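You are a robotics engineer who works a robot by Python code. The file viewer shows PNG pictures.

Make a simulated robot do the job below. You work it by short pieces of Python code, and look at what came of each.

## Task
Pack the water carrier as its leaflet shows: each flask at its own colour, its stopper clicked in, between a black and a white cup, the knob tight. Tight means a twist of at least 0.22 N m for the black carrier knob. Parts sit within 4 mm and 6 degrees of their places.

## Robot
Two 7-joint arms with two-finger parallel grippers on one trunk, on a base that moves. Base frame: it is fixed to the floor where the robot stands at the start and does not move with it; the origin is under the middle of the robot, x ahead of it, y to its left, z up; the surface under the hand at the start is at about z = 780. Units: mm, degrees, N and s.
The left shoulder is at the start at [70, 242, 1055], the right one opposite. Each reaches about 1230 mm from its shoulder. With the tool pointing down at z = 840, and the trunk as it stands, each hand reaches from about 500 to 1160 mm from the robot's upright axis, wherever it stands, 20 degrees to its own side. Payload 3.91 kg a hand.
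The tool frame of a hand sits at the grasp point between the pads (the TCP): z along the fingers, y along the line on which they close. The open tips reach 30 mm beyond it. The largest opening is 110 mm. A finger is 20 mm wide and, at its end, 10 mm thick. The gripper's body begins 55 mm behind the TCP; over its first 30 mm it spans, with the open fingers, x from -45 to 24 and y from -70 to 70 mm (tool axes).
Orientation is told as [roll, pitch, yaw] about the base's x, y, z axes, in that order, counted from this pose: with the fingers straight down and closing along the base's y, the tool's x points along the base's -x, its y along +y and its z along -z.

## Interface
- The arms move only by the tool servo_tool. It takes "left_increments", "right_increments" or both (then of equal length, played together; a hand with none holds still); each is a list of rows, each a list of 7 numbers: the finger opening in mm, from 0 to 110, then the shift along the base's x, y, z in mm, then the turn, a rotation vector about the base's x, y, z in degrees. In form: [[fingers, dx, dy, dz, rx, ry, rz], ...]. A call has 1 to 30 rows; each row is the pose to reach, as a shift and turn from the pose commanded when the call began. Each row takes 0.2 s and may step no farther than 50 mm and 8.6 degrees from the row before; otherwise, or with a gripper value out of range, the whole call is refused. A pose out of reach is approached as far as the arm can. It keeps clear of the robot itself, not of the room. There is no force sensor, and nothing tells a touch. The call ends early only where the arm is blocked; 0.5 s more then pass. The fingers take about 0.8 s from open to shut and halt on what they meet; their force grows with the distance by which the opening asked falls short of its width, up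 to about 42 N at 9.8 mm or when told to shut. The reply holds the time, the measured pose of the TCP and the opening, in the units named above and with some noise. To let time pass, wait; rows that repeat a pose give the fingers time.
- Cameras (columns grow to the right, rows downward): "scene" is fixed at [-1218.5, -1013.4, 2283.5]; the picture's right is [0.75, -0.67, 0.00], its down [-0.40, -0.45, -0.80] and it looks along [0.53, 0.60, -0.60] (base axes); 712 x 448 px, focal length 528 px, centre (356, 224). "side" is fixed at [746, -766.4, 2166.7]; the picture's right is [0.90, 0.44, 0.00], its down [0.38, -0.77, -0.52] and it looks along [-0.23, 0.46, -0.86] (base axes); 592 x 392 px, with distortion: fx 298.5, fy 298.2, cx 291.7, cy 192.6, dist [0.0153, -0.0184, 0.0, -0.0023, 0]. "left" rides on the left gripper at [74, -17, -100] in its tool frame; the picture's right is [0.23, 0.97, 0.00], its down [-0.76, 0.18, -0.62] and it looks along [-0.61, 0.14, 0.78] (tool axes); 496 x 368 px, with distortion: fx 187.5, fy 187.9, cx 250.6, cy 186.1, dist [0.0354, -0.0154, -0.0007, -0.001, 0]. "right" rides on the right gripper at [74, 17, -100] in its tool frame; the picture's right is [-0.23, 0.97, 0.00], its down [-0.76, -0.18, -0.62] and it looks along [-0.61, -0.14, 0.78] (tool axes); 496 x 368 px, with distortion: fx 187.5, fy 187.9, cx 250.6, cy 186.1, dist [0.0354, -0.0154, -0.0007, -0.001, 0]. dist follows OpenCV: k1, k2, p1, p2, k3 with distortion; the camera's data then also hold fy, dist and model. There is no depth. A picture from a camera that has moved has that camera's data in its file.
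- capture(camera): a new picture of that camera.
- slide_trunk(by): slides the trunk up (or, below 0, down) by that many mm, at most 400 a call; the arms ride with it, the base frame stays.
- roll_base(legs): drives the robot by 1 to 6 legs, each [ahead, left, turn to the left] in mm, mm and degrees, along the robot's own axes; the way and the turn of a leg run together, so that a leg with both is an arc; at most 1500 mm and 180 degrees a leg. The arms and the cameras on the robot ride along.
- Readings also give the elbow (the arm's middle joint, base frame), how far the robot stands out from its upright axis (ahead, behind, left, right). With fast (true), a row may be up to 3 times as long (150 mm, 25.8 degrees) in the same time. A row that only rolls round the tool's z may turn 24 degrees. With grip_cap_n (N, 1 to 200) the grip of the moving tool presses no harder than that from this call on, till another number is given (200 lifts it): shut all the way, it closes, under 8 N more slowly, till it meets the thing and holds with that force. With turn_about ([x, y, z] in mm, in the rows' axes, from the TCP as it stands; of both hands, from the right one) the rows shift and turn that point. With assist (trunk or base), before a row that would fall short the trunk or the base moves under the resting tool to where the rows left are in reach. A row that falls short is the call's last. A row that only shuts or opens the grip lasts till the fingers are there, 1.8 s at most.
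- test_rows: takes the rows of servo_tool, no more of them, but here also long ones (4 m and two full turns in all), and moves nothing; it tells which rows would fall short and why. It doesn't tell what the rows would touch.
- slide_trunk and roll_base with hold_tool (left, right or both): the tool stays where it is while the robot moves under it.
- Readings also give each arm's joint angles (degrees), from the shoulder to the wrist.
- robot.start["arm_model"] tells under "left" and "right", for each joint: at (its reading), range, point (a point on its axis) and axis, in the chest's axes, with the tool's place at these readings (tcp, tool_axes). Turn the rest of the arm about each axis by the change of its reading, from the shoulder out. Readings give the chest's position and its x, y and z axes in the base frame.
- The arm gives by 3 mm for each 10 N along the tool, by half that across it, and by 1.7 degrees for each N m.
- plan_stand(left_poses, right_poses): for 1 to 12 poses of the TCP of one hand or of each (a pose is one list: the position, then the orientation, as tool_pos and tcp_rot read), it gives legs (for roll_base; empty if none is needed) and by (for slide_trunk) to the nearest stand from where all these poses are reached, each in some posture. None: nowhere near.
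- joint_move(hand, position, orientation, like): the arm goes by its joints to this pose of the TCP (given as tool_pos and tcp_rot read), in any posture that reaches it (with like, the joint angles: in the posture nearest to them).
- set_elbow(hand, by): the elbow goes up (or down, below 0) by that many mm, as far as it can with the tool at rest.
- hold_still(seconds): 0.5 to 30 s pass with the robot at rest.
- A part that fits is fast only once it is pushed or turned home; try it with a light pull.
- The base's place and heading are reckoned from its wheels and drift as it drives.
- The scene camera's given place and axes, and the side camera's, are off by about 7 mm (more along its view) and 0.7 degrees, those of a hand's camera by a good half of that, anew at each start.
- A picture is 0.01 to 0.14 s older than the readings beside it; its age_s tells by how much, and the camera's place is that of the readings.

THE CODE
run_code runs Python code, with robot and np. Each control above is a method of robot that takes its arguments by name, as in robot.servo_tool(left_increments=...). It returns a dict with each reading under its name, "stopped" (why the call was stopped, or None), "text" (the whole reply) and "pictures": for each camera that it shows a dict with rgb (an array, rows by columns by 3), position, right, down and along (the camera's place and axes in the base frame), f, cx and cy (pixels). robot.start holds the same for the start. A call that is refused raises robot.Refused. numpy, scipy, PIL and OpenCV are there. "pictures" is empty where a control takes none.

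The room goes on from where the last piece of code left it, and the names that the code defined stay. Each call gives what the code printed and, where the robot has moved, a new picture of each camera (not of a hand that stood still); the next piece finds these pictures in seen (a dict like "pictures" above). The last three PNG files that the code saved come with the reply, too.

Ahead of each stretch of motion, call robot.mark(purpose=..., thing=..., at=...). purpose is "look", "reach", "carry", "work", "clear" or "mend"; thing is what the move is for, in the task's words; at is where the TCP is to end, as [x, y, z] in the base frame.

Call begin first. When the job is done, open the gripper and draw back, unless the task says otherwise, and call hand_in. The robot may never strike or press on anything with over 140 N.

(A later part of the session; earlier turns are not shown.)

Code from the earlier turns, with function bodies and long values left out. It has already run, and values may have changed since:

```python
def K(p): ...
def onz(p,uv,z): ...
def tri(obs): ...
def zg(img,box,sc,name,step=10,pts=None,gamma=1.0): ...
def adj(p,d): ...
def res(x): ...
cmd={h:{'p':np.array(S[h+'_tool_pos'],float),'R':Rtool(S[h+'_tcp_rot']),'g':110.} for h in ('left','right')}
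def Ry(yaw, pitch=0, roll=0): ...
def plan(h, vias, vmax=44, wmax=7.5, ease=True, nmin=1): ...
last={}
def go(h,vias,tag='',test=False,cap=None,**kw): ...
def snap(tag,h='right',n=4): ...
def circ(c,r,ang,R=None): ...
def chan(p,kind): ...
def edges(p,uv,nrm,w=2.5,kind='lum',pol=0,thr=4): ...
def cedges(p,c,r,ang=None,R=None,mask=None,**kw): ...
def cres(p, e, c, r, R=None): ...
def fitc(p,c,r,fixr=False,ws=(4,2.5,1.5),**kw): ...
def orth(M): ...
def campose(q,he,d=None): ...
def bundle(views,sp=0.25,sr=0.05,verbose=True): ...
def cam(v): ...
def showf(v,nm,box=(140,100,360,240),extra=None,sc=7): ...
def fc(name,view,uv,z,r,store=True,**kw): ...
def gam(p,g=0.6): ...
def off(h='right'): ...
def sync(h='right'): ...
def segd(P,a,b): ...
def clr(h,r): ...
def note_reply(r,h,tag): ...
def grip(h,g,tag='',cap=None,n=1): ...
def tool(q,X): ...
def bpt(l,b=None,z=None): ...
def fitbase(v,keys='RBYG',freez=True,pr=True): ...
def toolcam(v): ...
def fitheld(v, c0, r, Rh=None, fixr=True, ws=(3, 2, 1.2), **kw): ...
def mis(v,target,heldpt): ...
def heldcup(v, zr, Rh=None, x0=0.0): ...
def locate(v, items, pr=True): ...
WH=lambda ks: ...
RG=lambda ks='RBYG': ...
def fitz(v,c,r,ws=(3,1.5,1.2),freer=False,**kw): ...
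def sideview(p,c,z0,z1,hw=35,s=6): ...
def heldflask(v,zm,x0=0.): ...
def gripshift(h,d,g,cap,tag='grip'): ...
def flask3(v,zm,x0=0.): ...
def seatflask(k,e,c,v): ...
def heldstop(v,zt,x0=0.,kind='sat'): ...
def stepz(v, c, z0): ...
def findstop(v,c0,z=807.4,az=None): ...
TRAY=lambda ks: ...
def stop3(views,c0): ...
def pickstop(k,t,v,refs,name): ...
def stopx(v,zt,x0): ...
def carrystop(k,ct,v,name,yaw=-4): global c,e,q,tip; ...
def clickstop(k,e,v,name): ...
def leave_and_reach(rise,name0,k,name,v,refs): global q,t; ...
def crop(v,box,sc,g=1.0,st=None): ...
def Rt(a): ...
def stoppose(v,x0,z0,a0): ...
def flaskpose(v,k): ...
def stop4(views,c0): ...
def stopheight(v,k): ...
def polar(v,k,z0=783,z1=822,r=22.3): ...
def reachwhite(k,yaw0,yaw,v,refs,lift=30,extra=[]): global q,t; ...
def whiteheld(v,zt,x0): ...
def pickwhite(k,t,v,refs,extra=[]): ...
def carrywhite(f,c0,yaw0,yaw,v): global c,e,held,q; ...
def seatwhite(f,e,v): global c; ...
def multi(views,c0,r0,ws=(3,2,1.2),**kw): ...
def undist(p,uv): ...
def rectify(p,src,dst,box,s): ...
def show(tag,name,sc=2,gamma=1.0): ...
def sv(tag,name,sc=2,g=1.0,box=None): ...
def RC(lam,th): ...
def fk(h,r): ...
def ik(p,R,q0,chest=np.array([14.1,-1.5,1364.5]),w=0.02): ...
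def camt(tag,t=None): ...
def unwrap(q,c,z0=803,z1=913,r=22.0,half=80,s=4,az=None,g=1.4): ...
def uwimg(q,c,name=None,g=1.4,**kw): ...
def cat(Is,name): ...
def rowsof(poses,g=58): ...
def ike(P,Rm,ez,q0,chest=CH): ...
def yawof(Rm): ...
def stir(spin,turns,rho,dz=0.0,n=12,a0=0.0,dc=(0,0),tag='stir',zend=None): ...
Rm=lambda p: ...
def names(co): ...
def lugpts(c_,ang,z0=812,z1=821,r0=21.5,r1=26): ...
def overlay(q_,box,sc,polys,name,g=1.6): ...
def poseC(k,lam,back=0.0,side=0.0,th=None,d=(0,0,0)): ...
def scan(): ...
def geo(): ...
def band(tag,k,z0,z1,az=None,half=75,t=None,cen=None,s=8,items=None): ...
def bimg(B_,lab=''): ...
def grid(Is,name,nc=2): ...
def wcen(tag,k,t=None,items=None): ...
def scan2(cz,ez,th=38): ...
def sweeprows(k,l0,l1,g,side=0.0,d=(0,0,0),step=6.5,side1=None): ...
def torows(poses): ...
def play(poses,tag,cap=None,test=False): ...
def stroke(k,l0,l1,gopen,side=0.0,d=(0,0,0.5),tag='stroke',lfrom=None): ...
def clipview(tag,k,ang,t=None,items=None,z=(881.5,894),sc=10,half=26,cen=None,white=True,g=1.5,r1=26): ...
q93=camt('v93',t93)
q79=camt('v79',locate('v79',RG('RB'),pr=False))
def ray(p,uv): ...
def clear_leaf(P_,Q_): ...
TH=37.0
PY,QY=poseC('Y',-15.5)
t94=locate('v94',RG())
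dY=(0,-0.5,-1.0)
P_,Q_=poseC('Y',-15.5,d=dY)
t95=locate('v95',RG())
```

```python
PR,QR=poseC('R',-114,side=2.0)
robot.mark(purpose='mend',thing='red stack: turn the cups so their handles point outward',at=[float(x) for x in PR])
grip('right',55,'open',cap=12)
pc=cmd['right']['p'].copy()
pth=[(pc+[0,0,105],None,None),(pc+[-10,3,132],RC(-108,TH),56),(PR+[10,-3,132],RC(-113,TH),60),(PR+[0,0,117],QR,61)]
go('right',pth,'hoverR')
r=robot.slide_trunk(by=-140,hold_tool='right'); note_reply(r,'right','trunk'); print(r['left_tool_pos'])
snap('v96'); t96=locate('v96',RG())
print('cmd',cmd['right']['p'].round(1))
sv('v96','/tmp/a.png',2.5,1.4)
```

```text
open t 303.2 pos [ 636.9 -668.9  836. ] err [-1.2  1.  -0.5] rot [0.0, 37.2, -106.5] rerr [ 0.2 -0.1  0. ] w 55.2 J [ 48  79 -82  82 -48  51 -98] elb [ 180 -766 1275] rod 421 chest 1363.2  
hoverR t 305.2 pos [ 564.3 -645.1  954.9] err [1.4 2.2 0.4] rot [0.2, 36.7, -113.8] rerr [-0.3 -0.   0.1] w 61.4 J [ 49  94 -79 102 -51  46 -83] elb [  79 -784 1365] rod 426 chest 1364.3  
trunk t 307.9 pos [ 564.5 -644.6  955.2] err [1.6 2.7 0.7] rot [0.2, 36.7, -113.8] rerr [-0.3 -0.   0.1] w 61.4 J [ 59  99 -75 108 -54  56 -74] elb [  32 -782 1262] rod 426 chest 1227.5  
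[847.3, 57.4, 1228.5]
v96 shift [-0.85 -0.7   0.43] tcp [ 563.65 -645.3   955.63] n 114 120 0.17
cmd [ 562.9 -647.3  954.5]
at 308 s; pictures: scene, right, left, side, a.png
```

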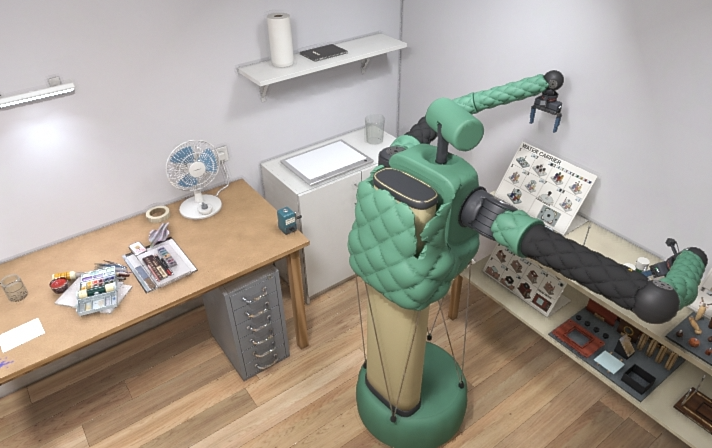

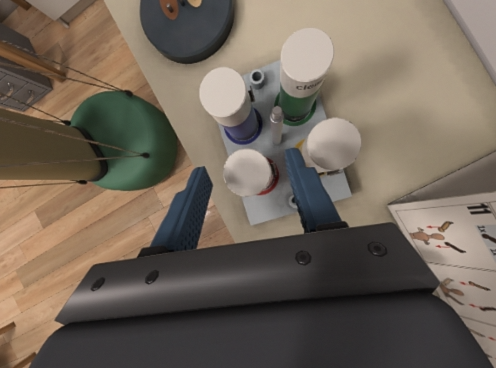

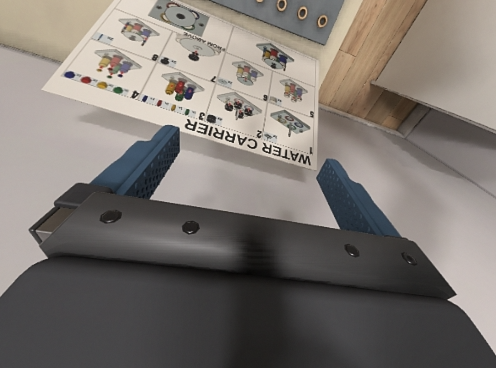

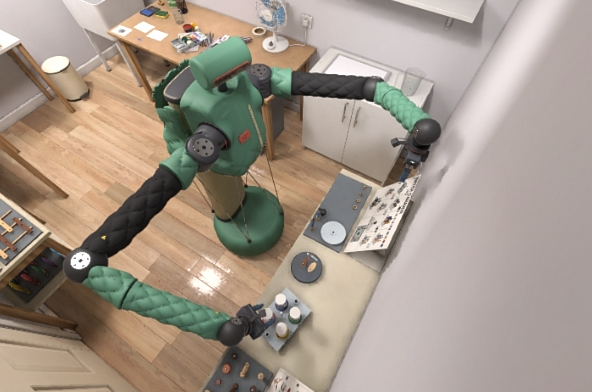

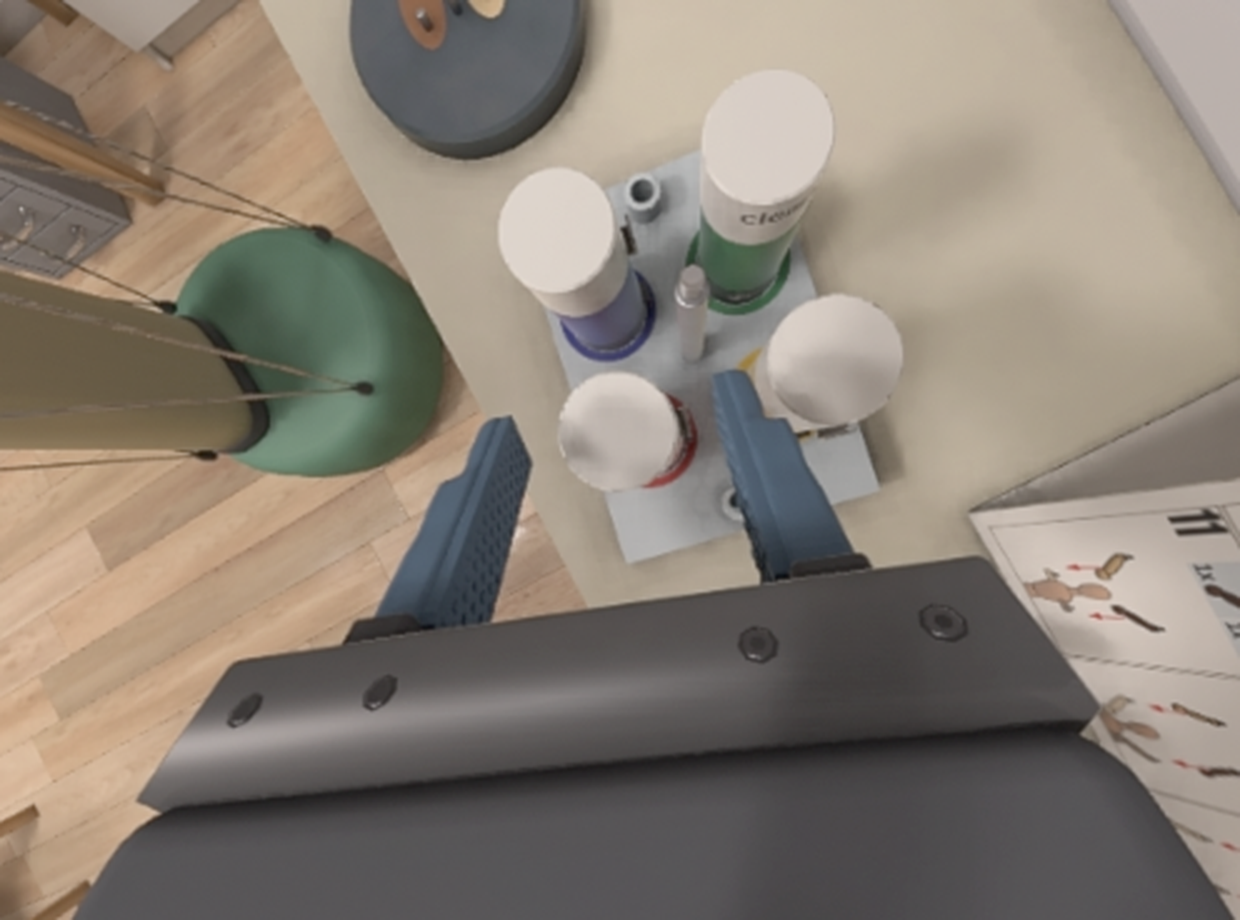

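```python
dR=(-0.5,-1.5,-0.5)
PR,QR=poseC('R',-114,side=2.0,d=dR)
sw=sweeprows('R',-114,-196.5,0,side=2.0,d=dR)
PB,QB=poseC('B',-240)
ex=[(sw[-1][0]+[0,0,130],sw[-1][1],60),(PB+[0,0,130],QB,58),(PB,QB,58)]+sweeprows('B',-240,-194,0)
play([(PR,QR,61)]+sw+ex,'t',test=True)
```

```text
27 every row is in reach
at 308 s; pictures: scene, side
```

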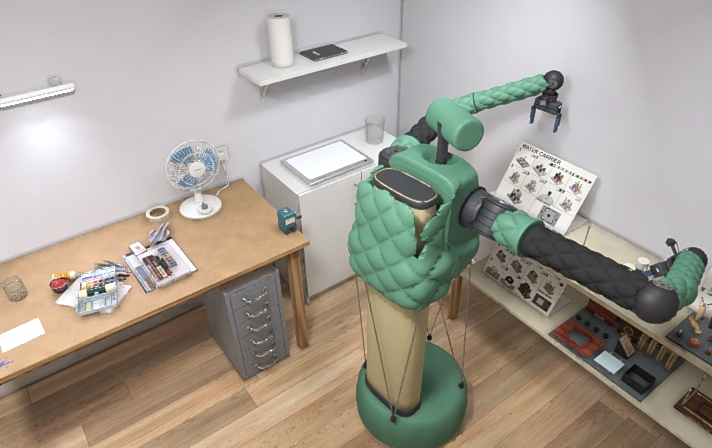

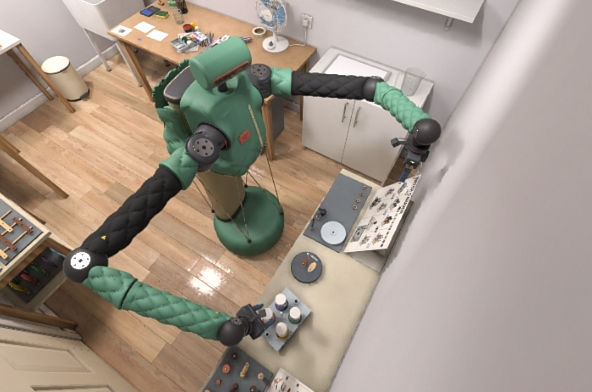

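```python
go('right',[(PR,QR,None)],'downR')
snap('v97'); t97=locate('v97',RG())
print('want',poseC('R',-114,side=2.0)[0].round(1))
sv('v97','/tmp/a.png',2.5,1.4)
grid([clipview('v97','R',-24,t97,half=30,z=(880,891)),clipview('v97','R',-24,t97,half=20,sc=15,z=(811,821.5),white=False,g=2.0)],'/tmp/b.png',2)
```

```text
downR t 309.1 pos [ 562.8 -645.4  840.6] err [0.4 3.4 3.6] rot [0.1, 36.9, -113.7] rerr [-0.1 -0.   0.2] w 61.4 J [ 53  94 -81 103 -52  48 -82] elb [  68 -783 1235] rod 407 chest 1227.4  
v97 shift [ 0.18 -0.51 -0.93] tcp [ 562.98 -645.91  839.67] n 107 112 0.18
want [ 562.9 -647.3  837.5]
at 309 s; pictures: scene, right, side, a.png, b.png
```

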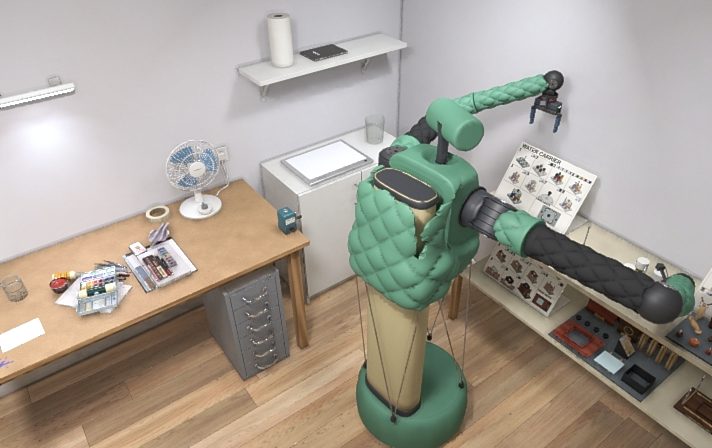

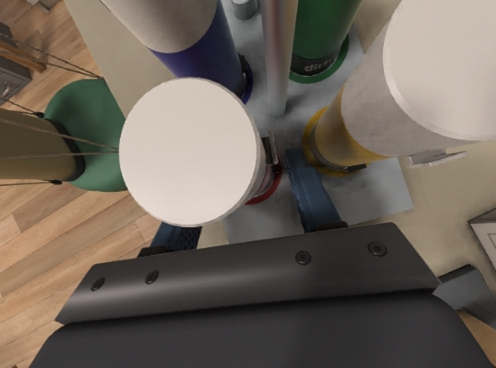

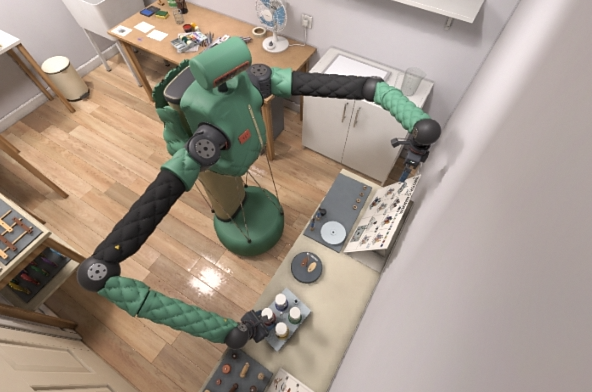

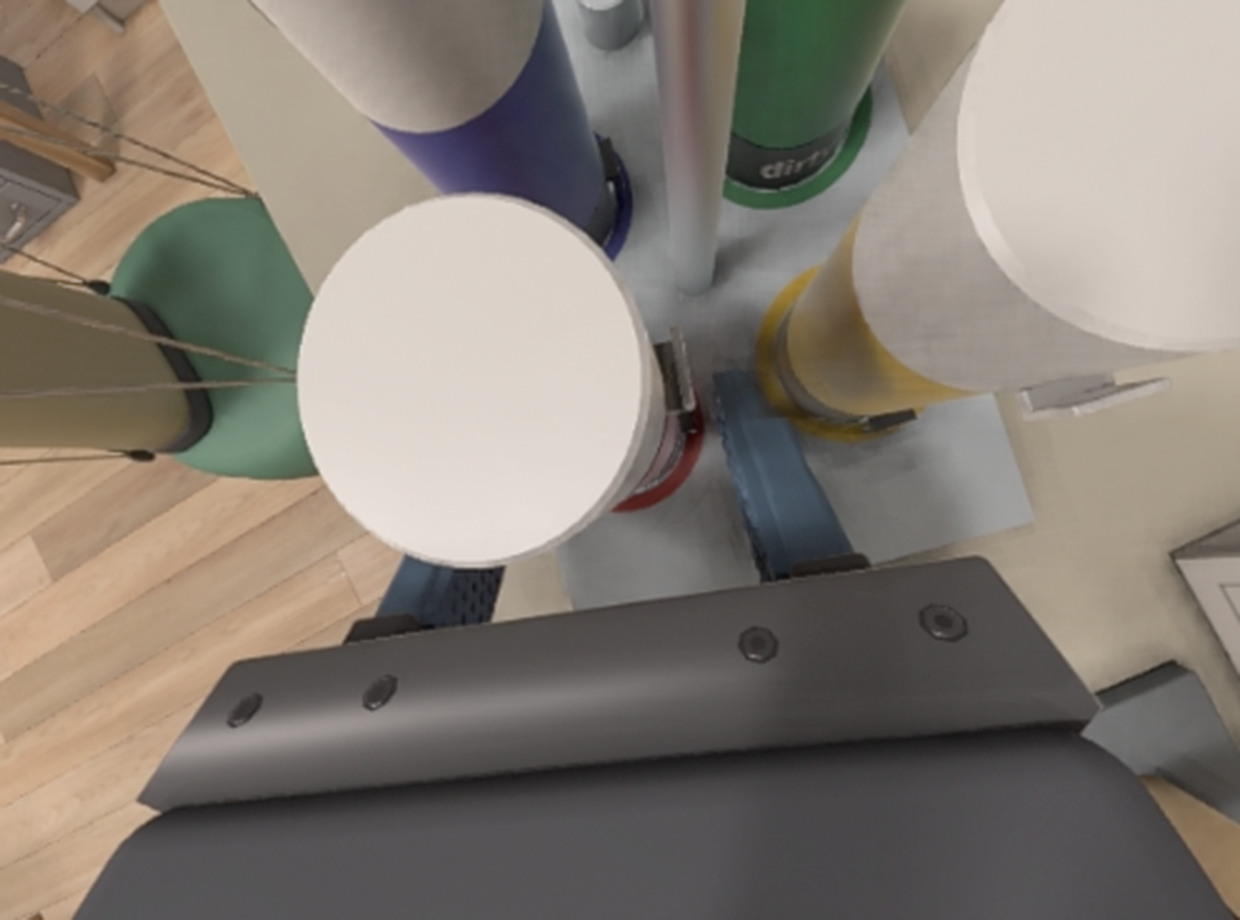

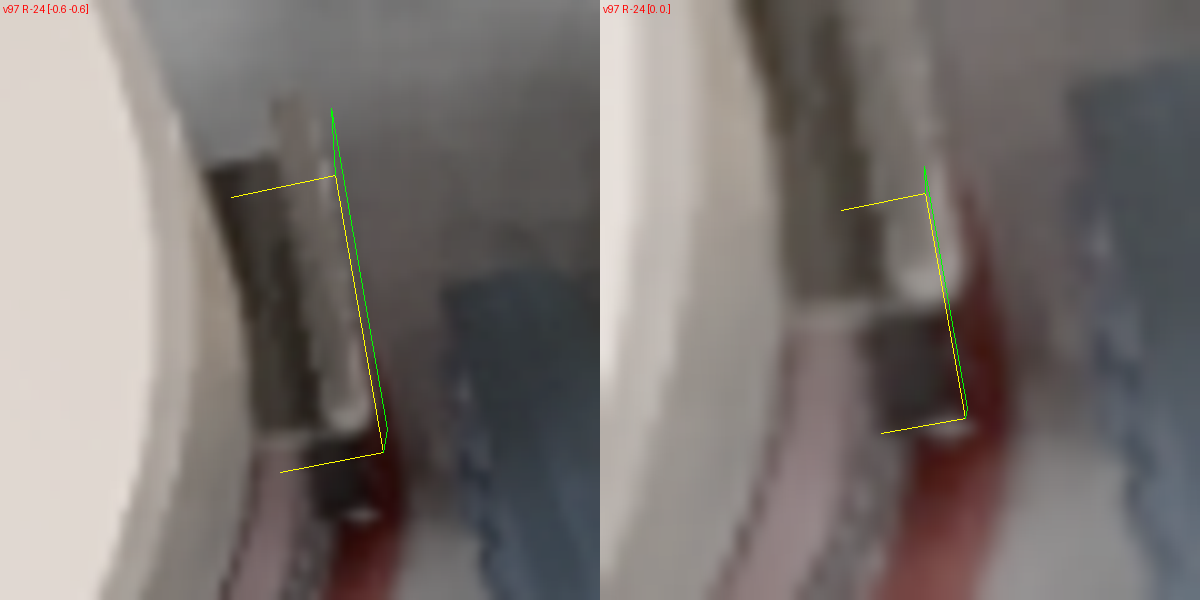

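```python
cmd['right']['p']=cmd['right']['p']+np.array([0.3,1.6,2.0])
dR=(-0.3,-1.0,-0.7)
P_,Q_=poseC('R',-114,side=2.0,d=dR)
play([(P_,Q_,61),(P_,Q_,0)]+sweeprows('R',-114,-197,0,side=2.0,d=dR),'sweepR',cap=12)
snap('v98'); t98=locate('v98',RG())
print('want',poseC('R',-197,side=2.0)[0].round(1))
sv('v98','/tmp/a.png',2.5,1.4)
grid([clipview('v98','R',-106.5,t98,half=30,z=(880,891)),clipview('v98','R',-106.5,t98,half=20,sc=15,z=(811,821.5),white=False,g=2.0),clipview('v97','Y',-106.5,t97,half=20,sc=15,z=(811,821.5),white=False,g=1.6),bimg(band('v97','G',802,825,az=-106.5,t=t97),'v97G')],'/tmp/b.png',2)
```

```text
sweepR t 313.4 pos [ 550.  -628.2  836.4] err [-0.2 -0.6 -0.4] rot [0.0, 37.3, 163.1] rerr [-0.1 -0.3  0.1] w 48.0 J [  51   98  -84  124 -149   42   76] elb [  48 -782 1250] rod 299 chest 1221.5  
v98 shift [0.17 0.97 0.31] tcp [ 550.17 -627.23  836.71] n 52 57 0.17
want [ 550.5 -626.6  837.5]
at 313 s; pictures: scene, right, side, a.png, b.png
```

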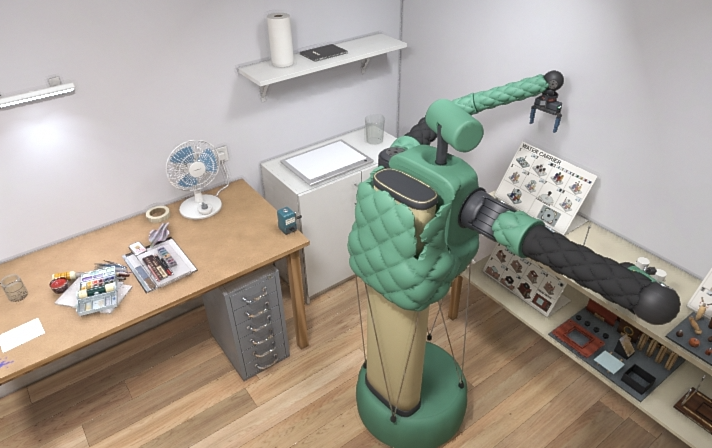

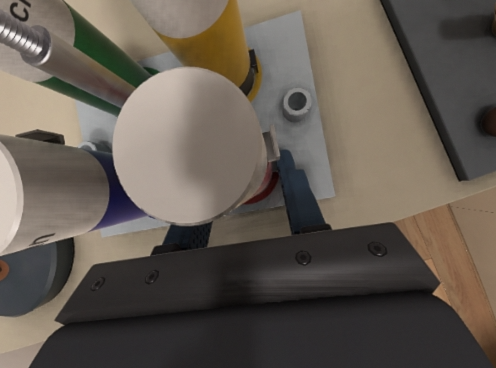

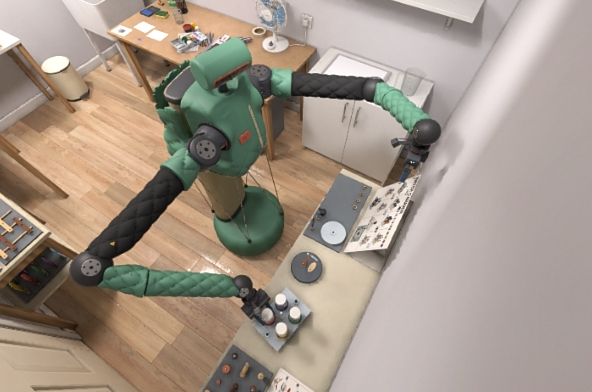

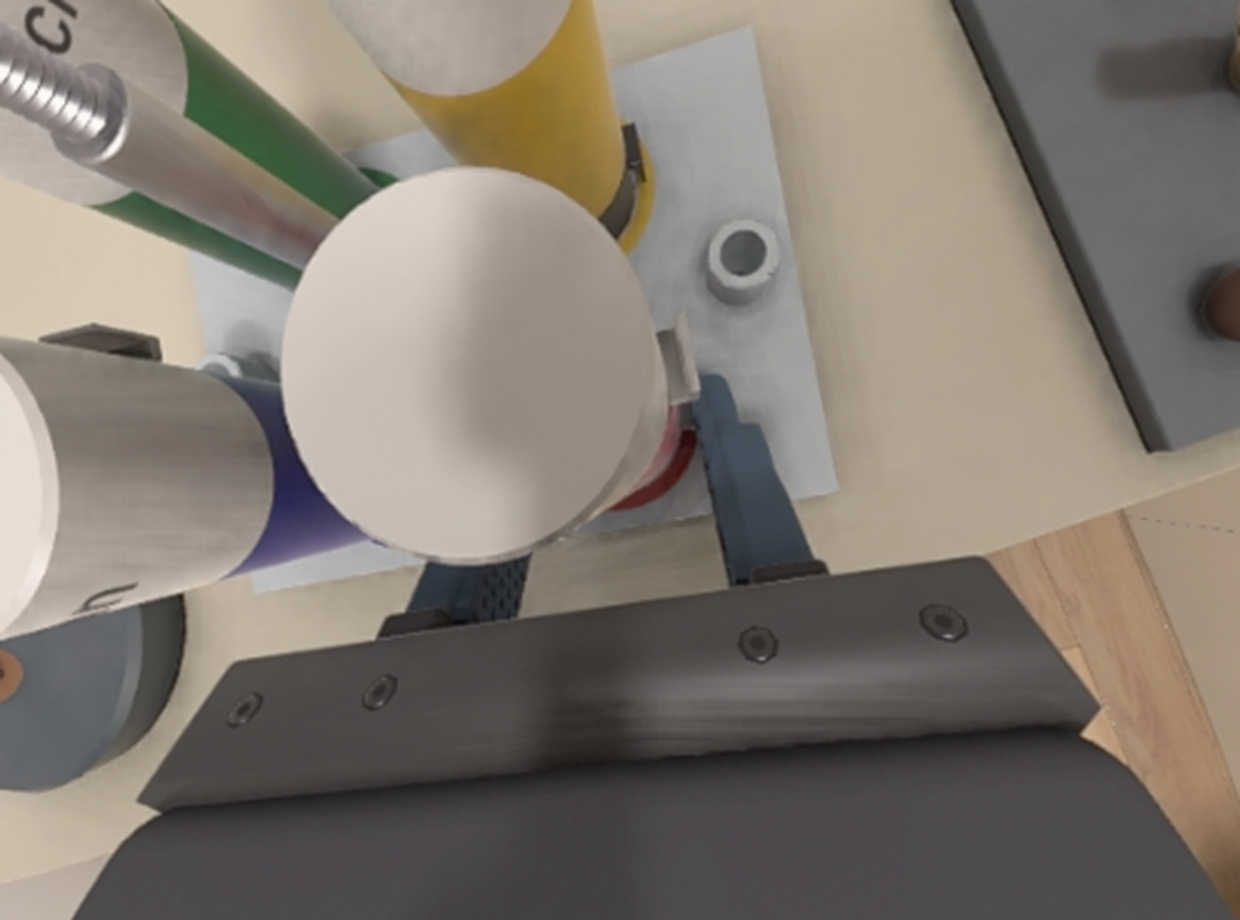

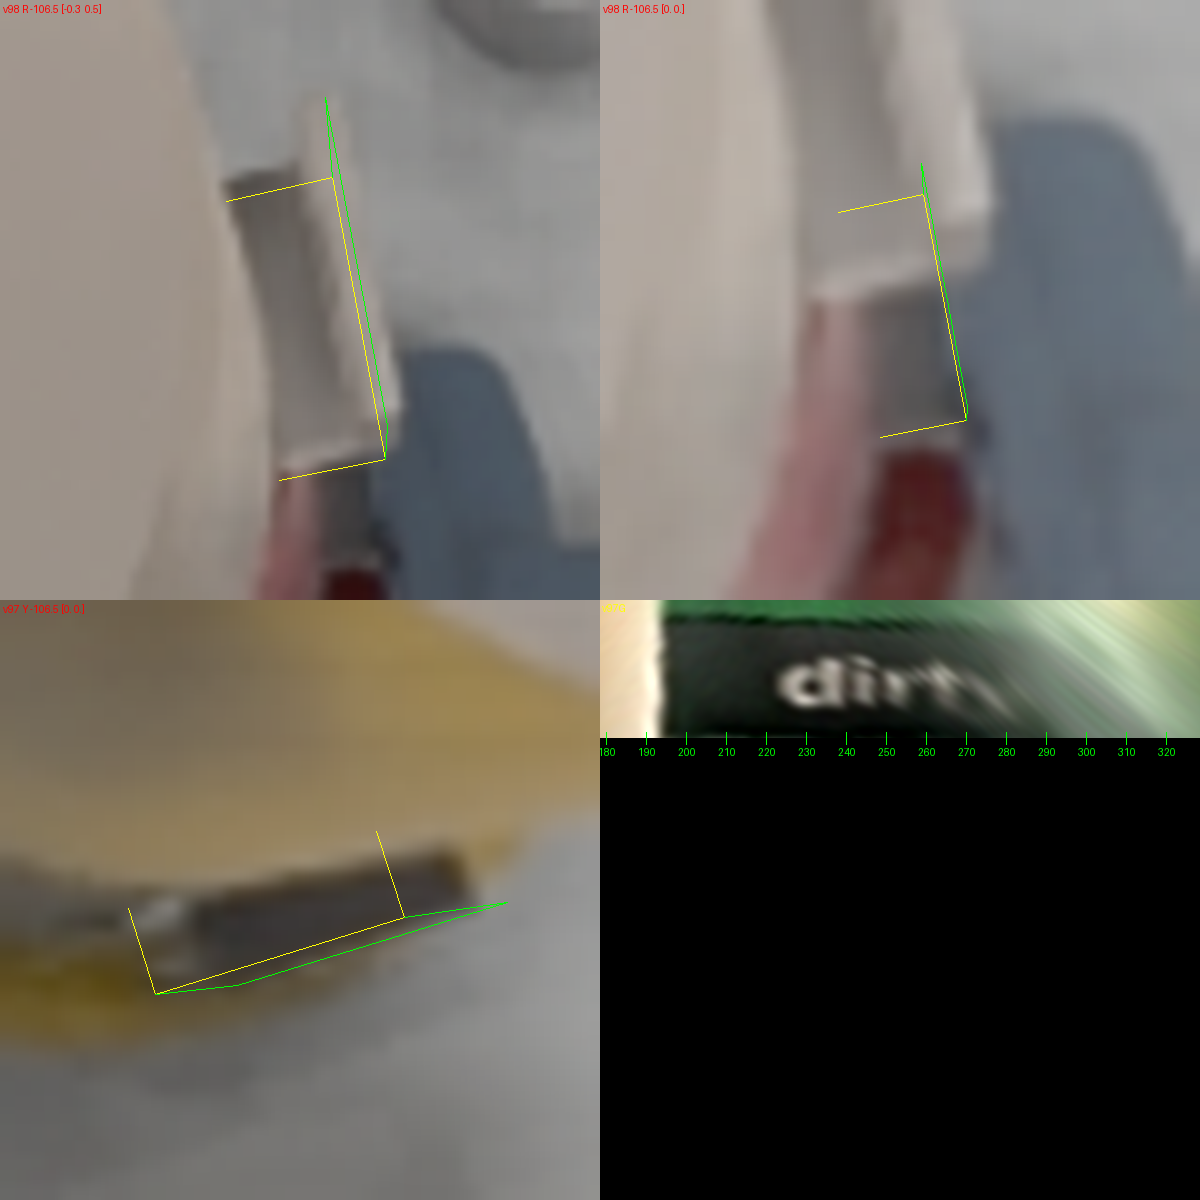

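```python
a_=clipview('v98','Y',-106.5,t98,half=20,sc=15,z=(811,821),white=False,g=1.6)
PB,QB=poseC('B',-240)
robot.mark(purpose='mend',thing='blue stack: turn the cups so their handles point outward',at=[float(x) for x in PB])
grip('right',60,'open',cap=12)
pc=cmd['right']['p'].copy()
pth=[(pc+[0,0,105],None,None),(pc+[2,10,132],RC(-202,TH),None),(PB+[-4,-10,132],RC(-236,TH),None),(PB+[0,0,117],QB,None)]
go('right',pth,'hoverB')
snap('v99'); t99=locate('v99',RG())
print('cmd',cmd['right']['p'].round(1))
sv('v99','/tmp/a.png',2.5,1.4); a_.save('/tmp/b.png')
```

```text
open t 314.0 pos [ 550.7 -627.7  837.2] err [ 0.5 -0.1  0.4] rot [-0.1, 37.3, 163.0] rerr [-0.  -0.3  0.1] w 60.0 J [  51   98  -84  124 -148   42   76] elb [  48 -782 1250] rod 300 chest 1221.6  
hoverB t 316.6 pos [ 581.5 -539.7  952.9] err [ 0.  -0.1 -1.6] rot [0.1, 36.8, 120.3] rerr [0.1 0.2 0.2] w 60.0 J [  60   84  -73  131 -137   94  109] elb [ 154 -776 1189] rod 183 chest 1225.4  
v99 shift [-0.76  0.06  0.89] tcp [ 580.74 -539.64  953.79] n 157 166 0.16
cmd [ 581.5 -539.6  954.5]
at 317 s; pictures: scene, right, side, a.png, b.png
```

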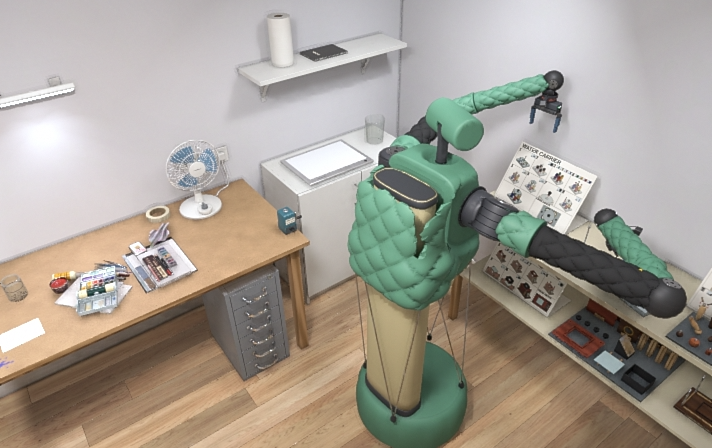

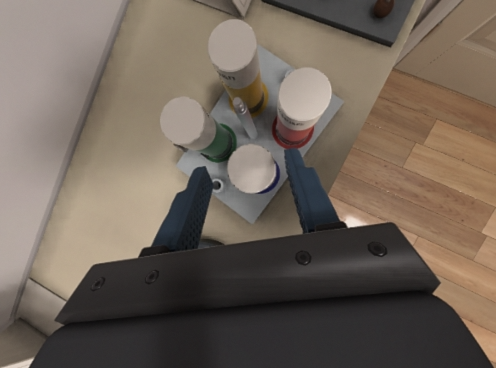

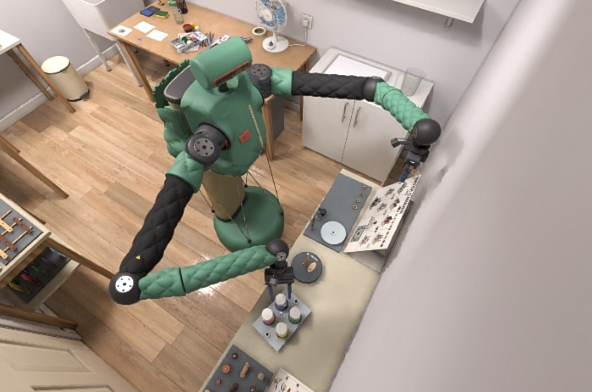

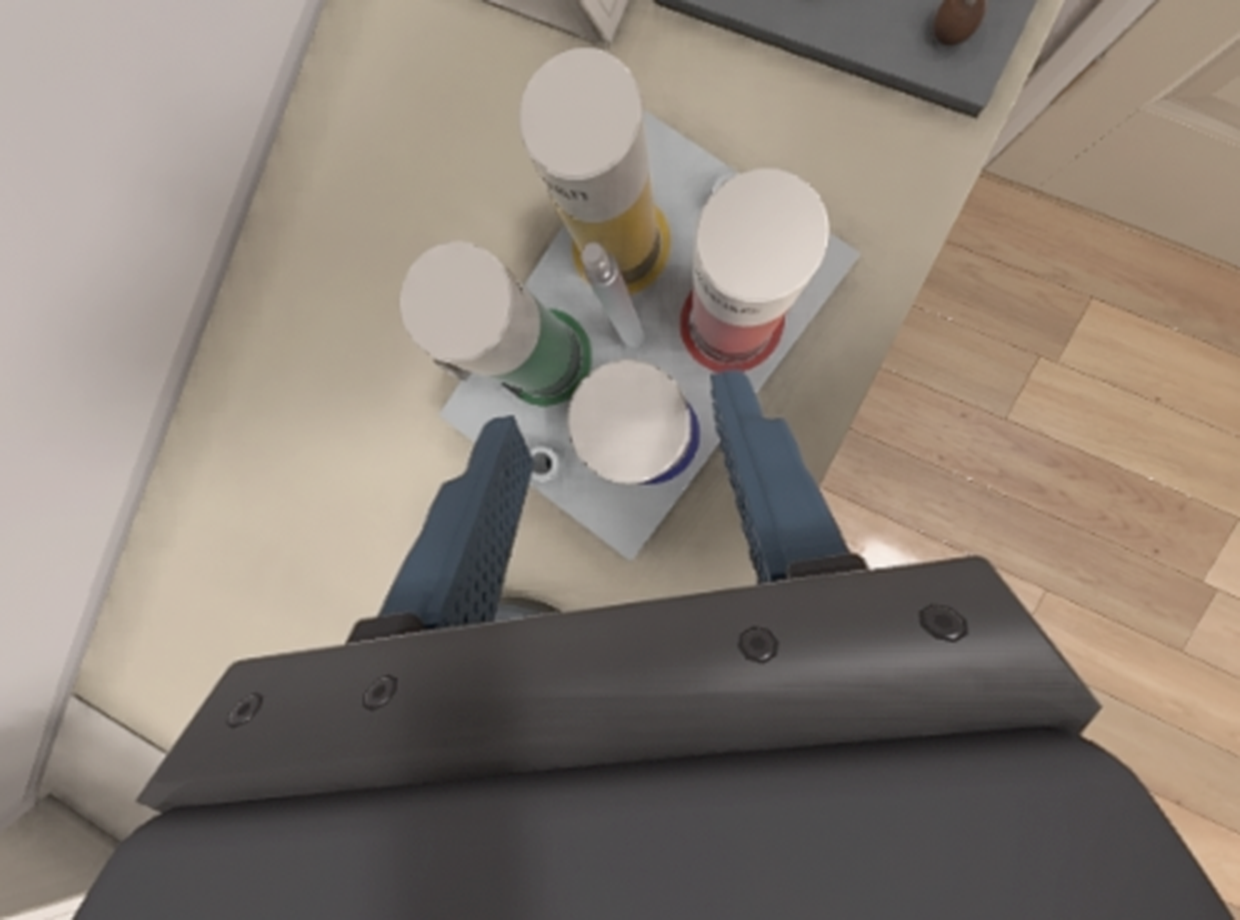

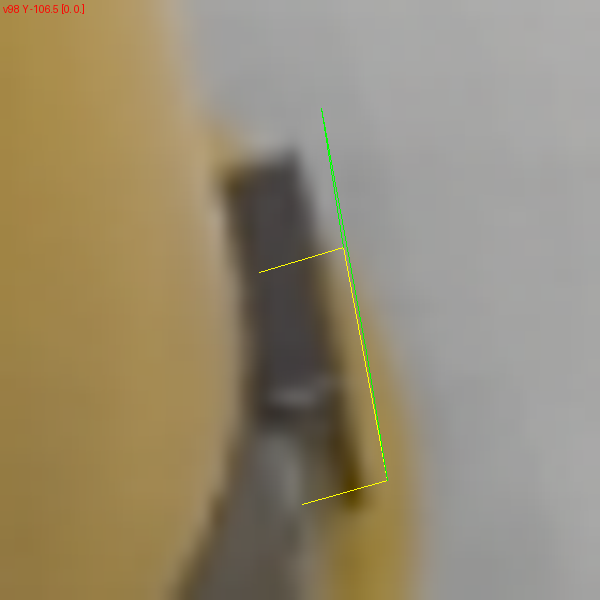

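```python
dB=(0.4,0,0)
go('right',[(poseC('B',-240,d=dB)[0],QB,None)],'downB')
snap('v100'); t100=locate('v100',RG()); print('want',PB.round(1))
err_=t100-PB
assert np.abs(err_).max()<3.2 and clr('right',last['r'])>110
dB=tuple(np.array(dB)-np.clip(err_,-1.5,1.5)*0.5)
P_,Q_=poseC('B',-240,d=dB)
play([(P_,Q_,60),(P_,Q_,0)]+sweeprows('B',-240,-194.5,0,d=dB),'sweepB1',cap=12)
snap('v101'); t101=locate('v101',RG())
print('want',poseC('B',-194.5)[0].round(1))
sv('v100','/tmp/a.png',2,1.4); sv('v101','/tmp/b.png',2,1.4)
```

```text
downB t 318.1 pos [ 581.  -536.9  836.7] err [-0.9  2.7 -0.8] rot [0.2, 36.7, 120.4] rerr [0.2 0.3 0.3] w 60.0 J [  51   80  -77  126 -146   87  115] elb [ 176 -770 1149] rod 129 chest 1225.4  
v100 shift [-0.16  0.22 -0.01] tcp [ 580.84 -536.68  836.69] n 100 103 0.15
want [ 581.5 -539.6  837.5]
sweepB1 t 321.9 pos [ 573.4 -550.8  837.8] err [-0.3  0.6 -0. ] rot [0.1, 36.8, 165.6] rerr [-0.   0.2  0. ] w 43.8 J [  47   91  -78  128 -150   50   78] elb [  89 -785 1216] rod 231 chest 1224.9  
v101 shift [-0.35  0.01 -0.63] tcp [ 573.05 -550.79  837.17] n 97 97 0.14
want [ 573.  -550.7  837.5]
at 322 s; pictures: scene, right, side, a.png, b.png
```

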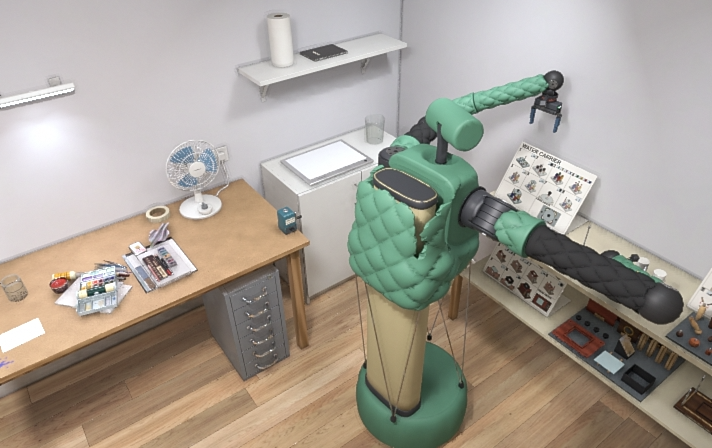

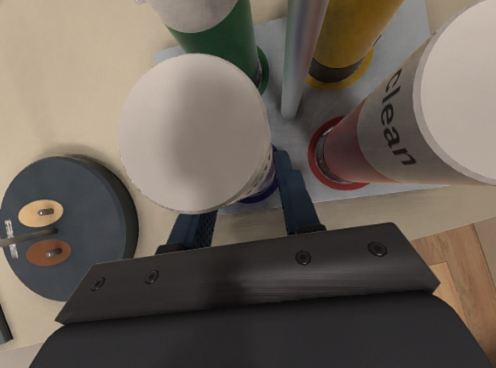

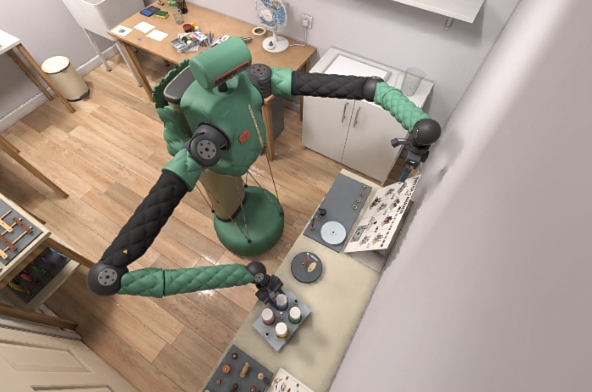

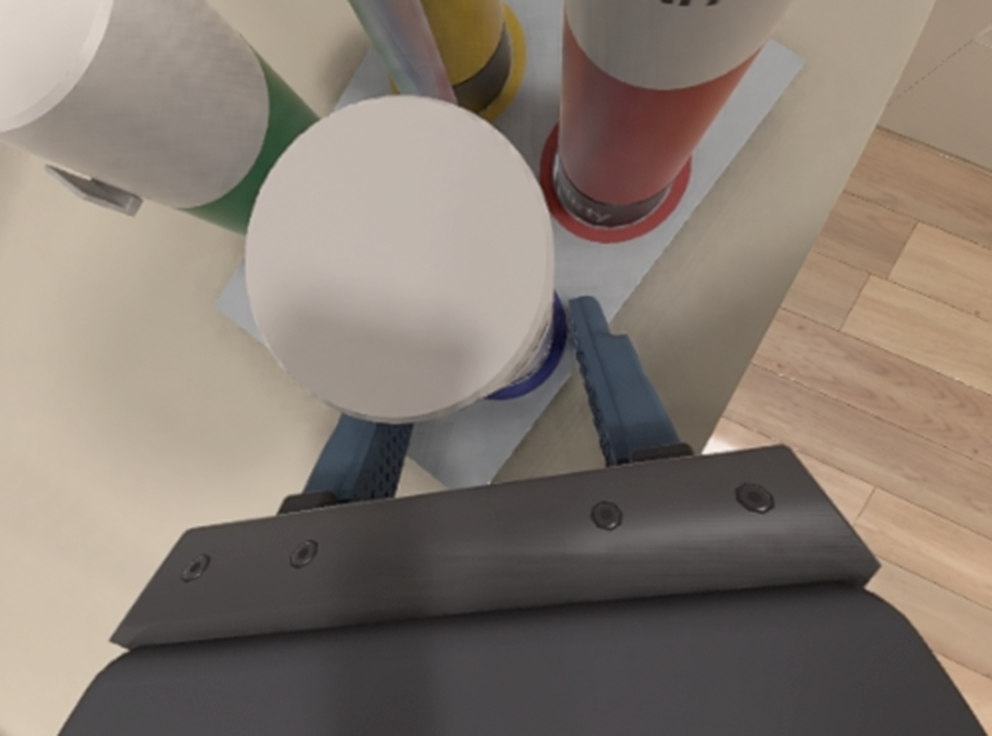

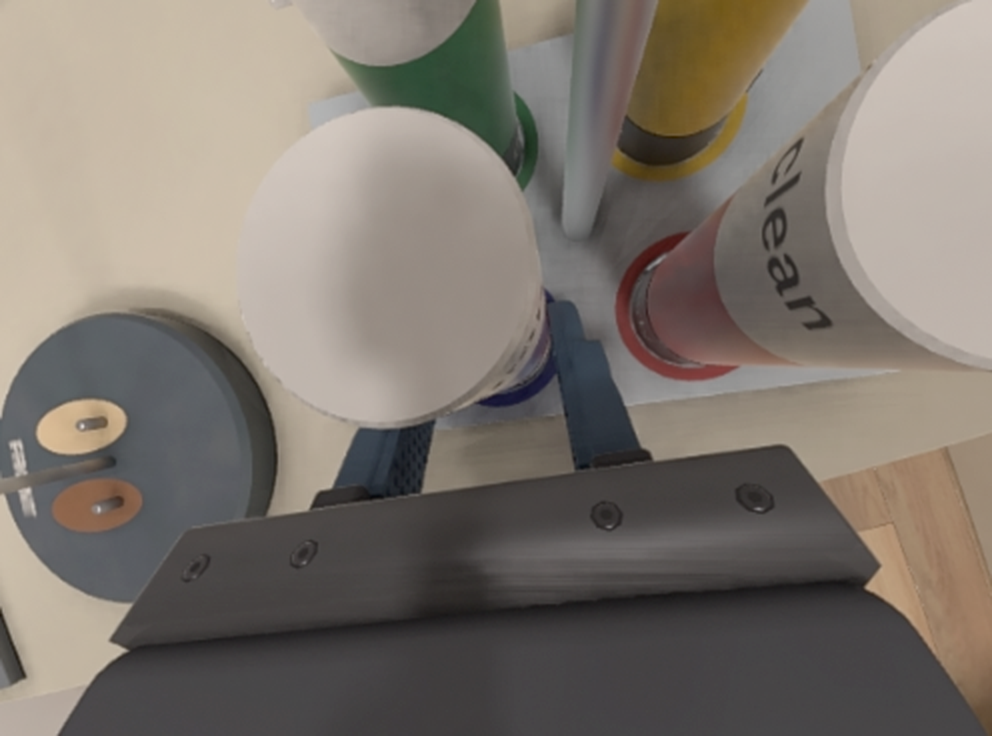

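```python
stroke('B',-242,-196.5,61,side=-2.0,d=dB,tag='B2',lfrom=-194.5)
snap('v102'); t102=locate('v102',RG())
print('want',poseC('B',-196.5,side=-2)[0].round(1))
sv('v102','/tmp/a.png',2.5,1.4)
```

```text
B2 t 327.6 pos [ 575.5 -547.1  836.5] err [ 1.   1.8 -1.3] rot [0.0, 37.0, 163.4] rerr [-0.   0.  -0.1] w 48.4 J [  48   91  -79  128 -151   52   80] elb [  96 -784 1209] rod 223 chest 1224.5  
v102 shift [-0.51 -0.67  1.43] tcp [ 574.99 -547.77  837.93] n 104 105 0.16
want [ 573.8 -548.2  837.5]
at 328 s; pictures: scene, right, side, a.png
```

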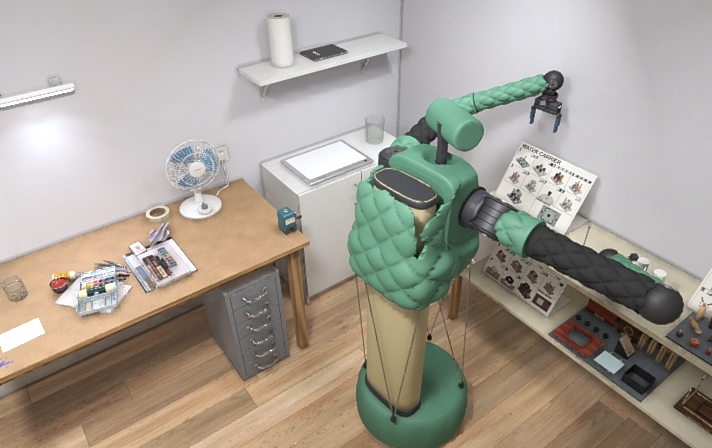

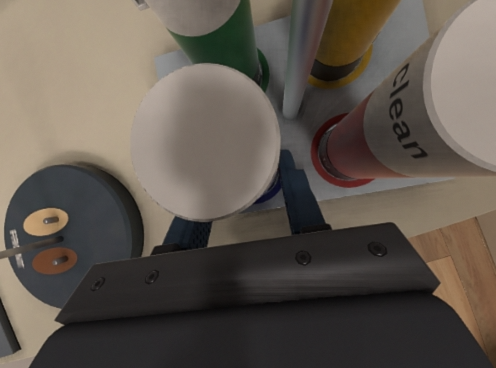

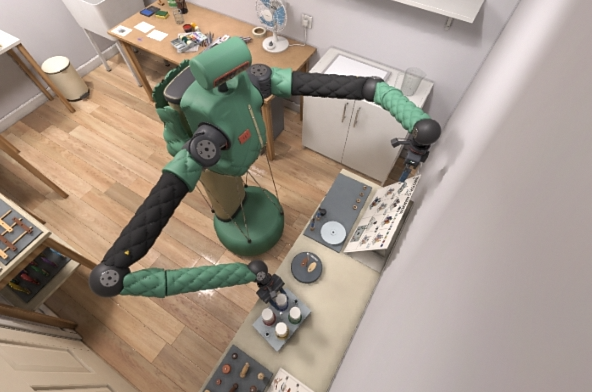

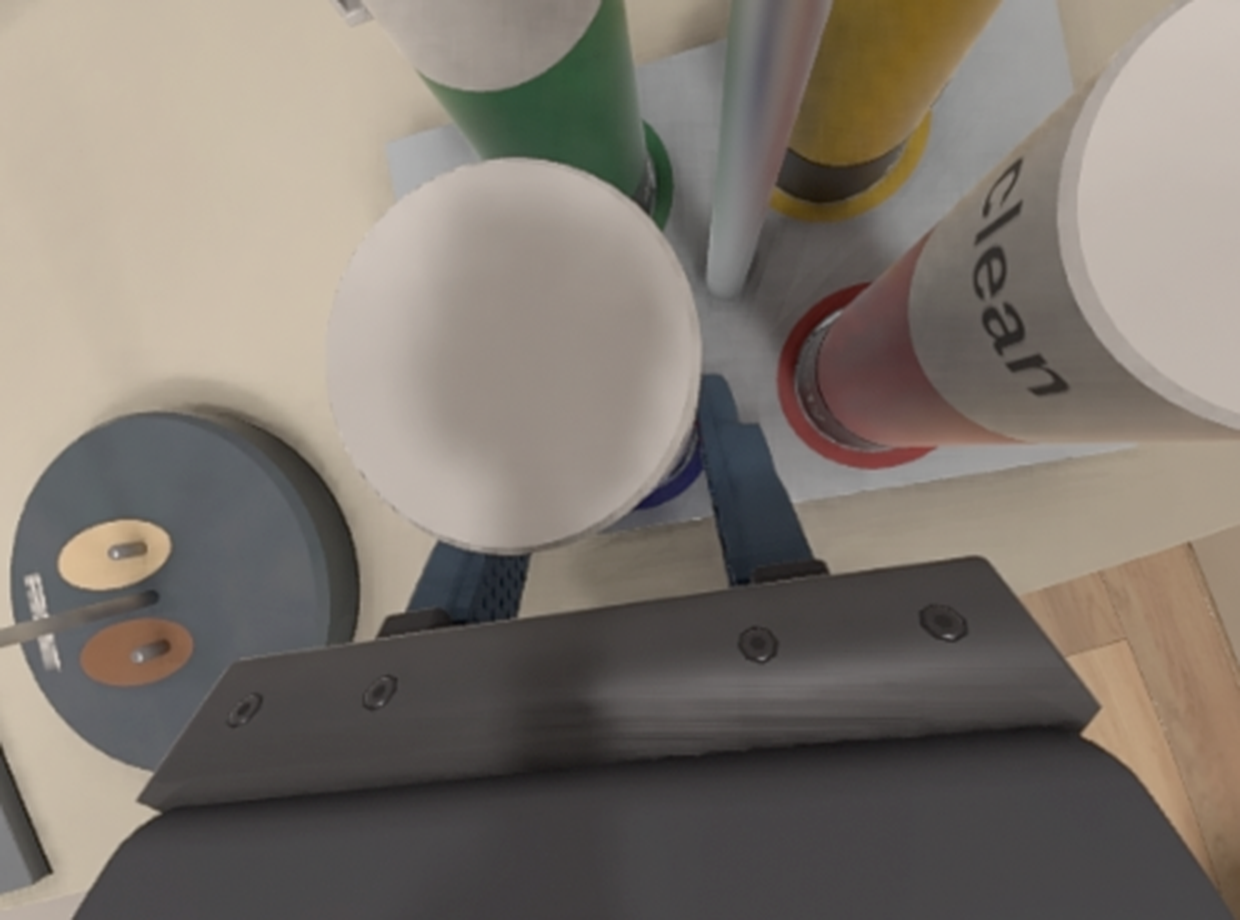

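```python
robot.mark(purpose='clear',thing='blue stack',at=[575,-548,1035])
grip('right',62,'open',cap=12)
r=robot.slide_trunk(by=195); cmd['right']['p']=cmd['right']['p']+[0,0,195]; note_reply(r,'right','trunk')
robot.mark(purpose='reach',thing='plate',at=[665,-140,833])
go('right',[(np.array([600,-500,1050.]),RC(-160,15),55),(np.array([620,-455,1055.]),Ry(-125),50)],'via')
snap('v103'); t103=locate('v103',RG())
sv('v103','/tmp/a.png',6,1.4,box=(140,90,370,260))
```

```text
open t 328.3 pos [ 575.9 -547.2  836.8] err [ 1.4  1.7 -1. ] rot [0.0, 36.9, 163.4] rerr [ 0.   0.1 -0.1] w 62.1 J [  48   91  -79  128 -150   52   80] elb [  96 -784 1209] rod 224 chest 1224.5  
trunk t 331.2 pos [ 576.6 -547.5 1032.2] err [ 2.1  1.4 -0.6] rot [0.0, 36.9, 163.4] rerr [ 0.   0.1 -0.1] w 62.1 J [  48   91  -79  128 -151   52   80] elb [  97 -783 1405] rod 304 chest 1419.6  
via t 334.4 pos [ 619.8 -452.7 1055.5] err [-0.2  2.3  0.5] rot [0.1, 0.2, -125.2] rerr [ 0.1 -0.2 -0.2] w 50.2 J [  62   76  -77  118 -104   80  -12] elb [ 222 -758 1347] rod 286 chest 1420.3  
v103 shift [ 0.72 -1.64  1.07] tcp [ 620.52 -454.34 1056.57] n 70 72 0.21
at 334 s; pictures: scene, right, left, side, a.png
```

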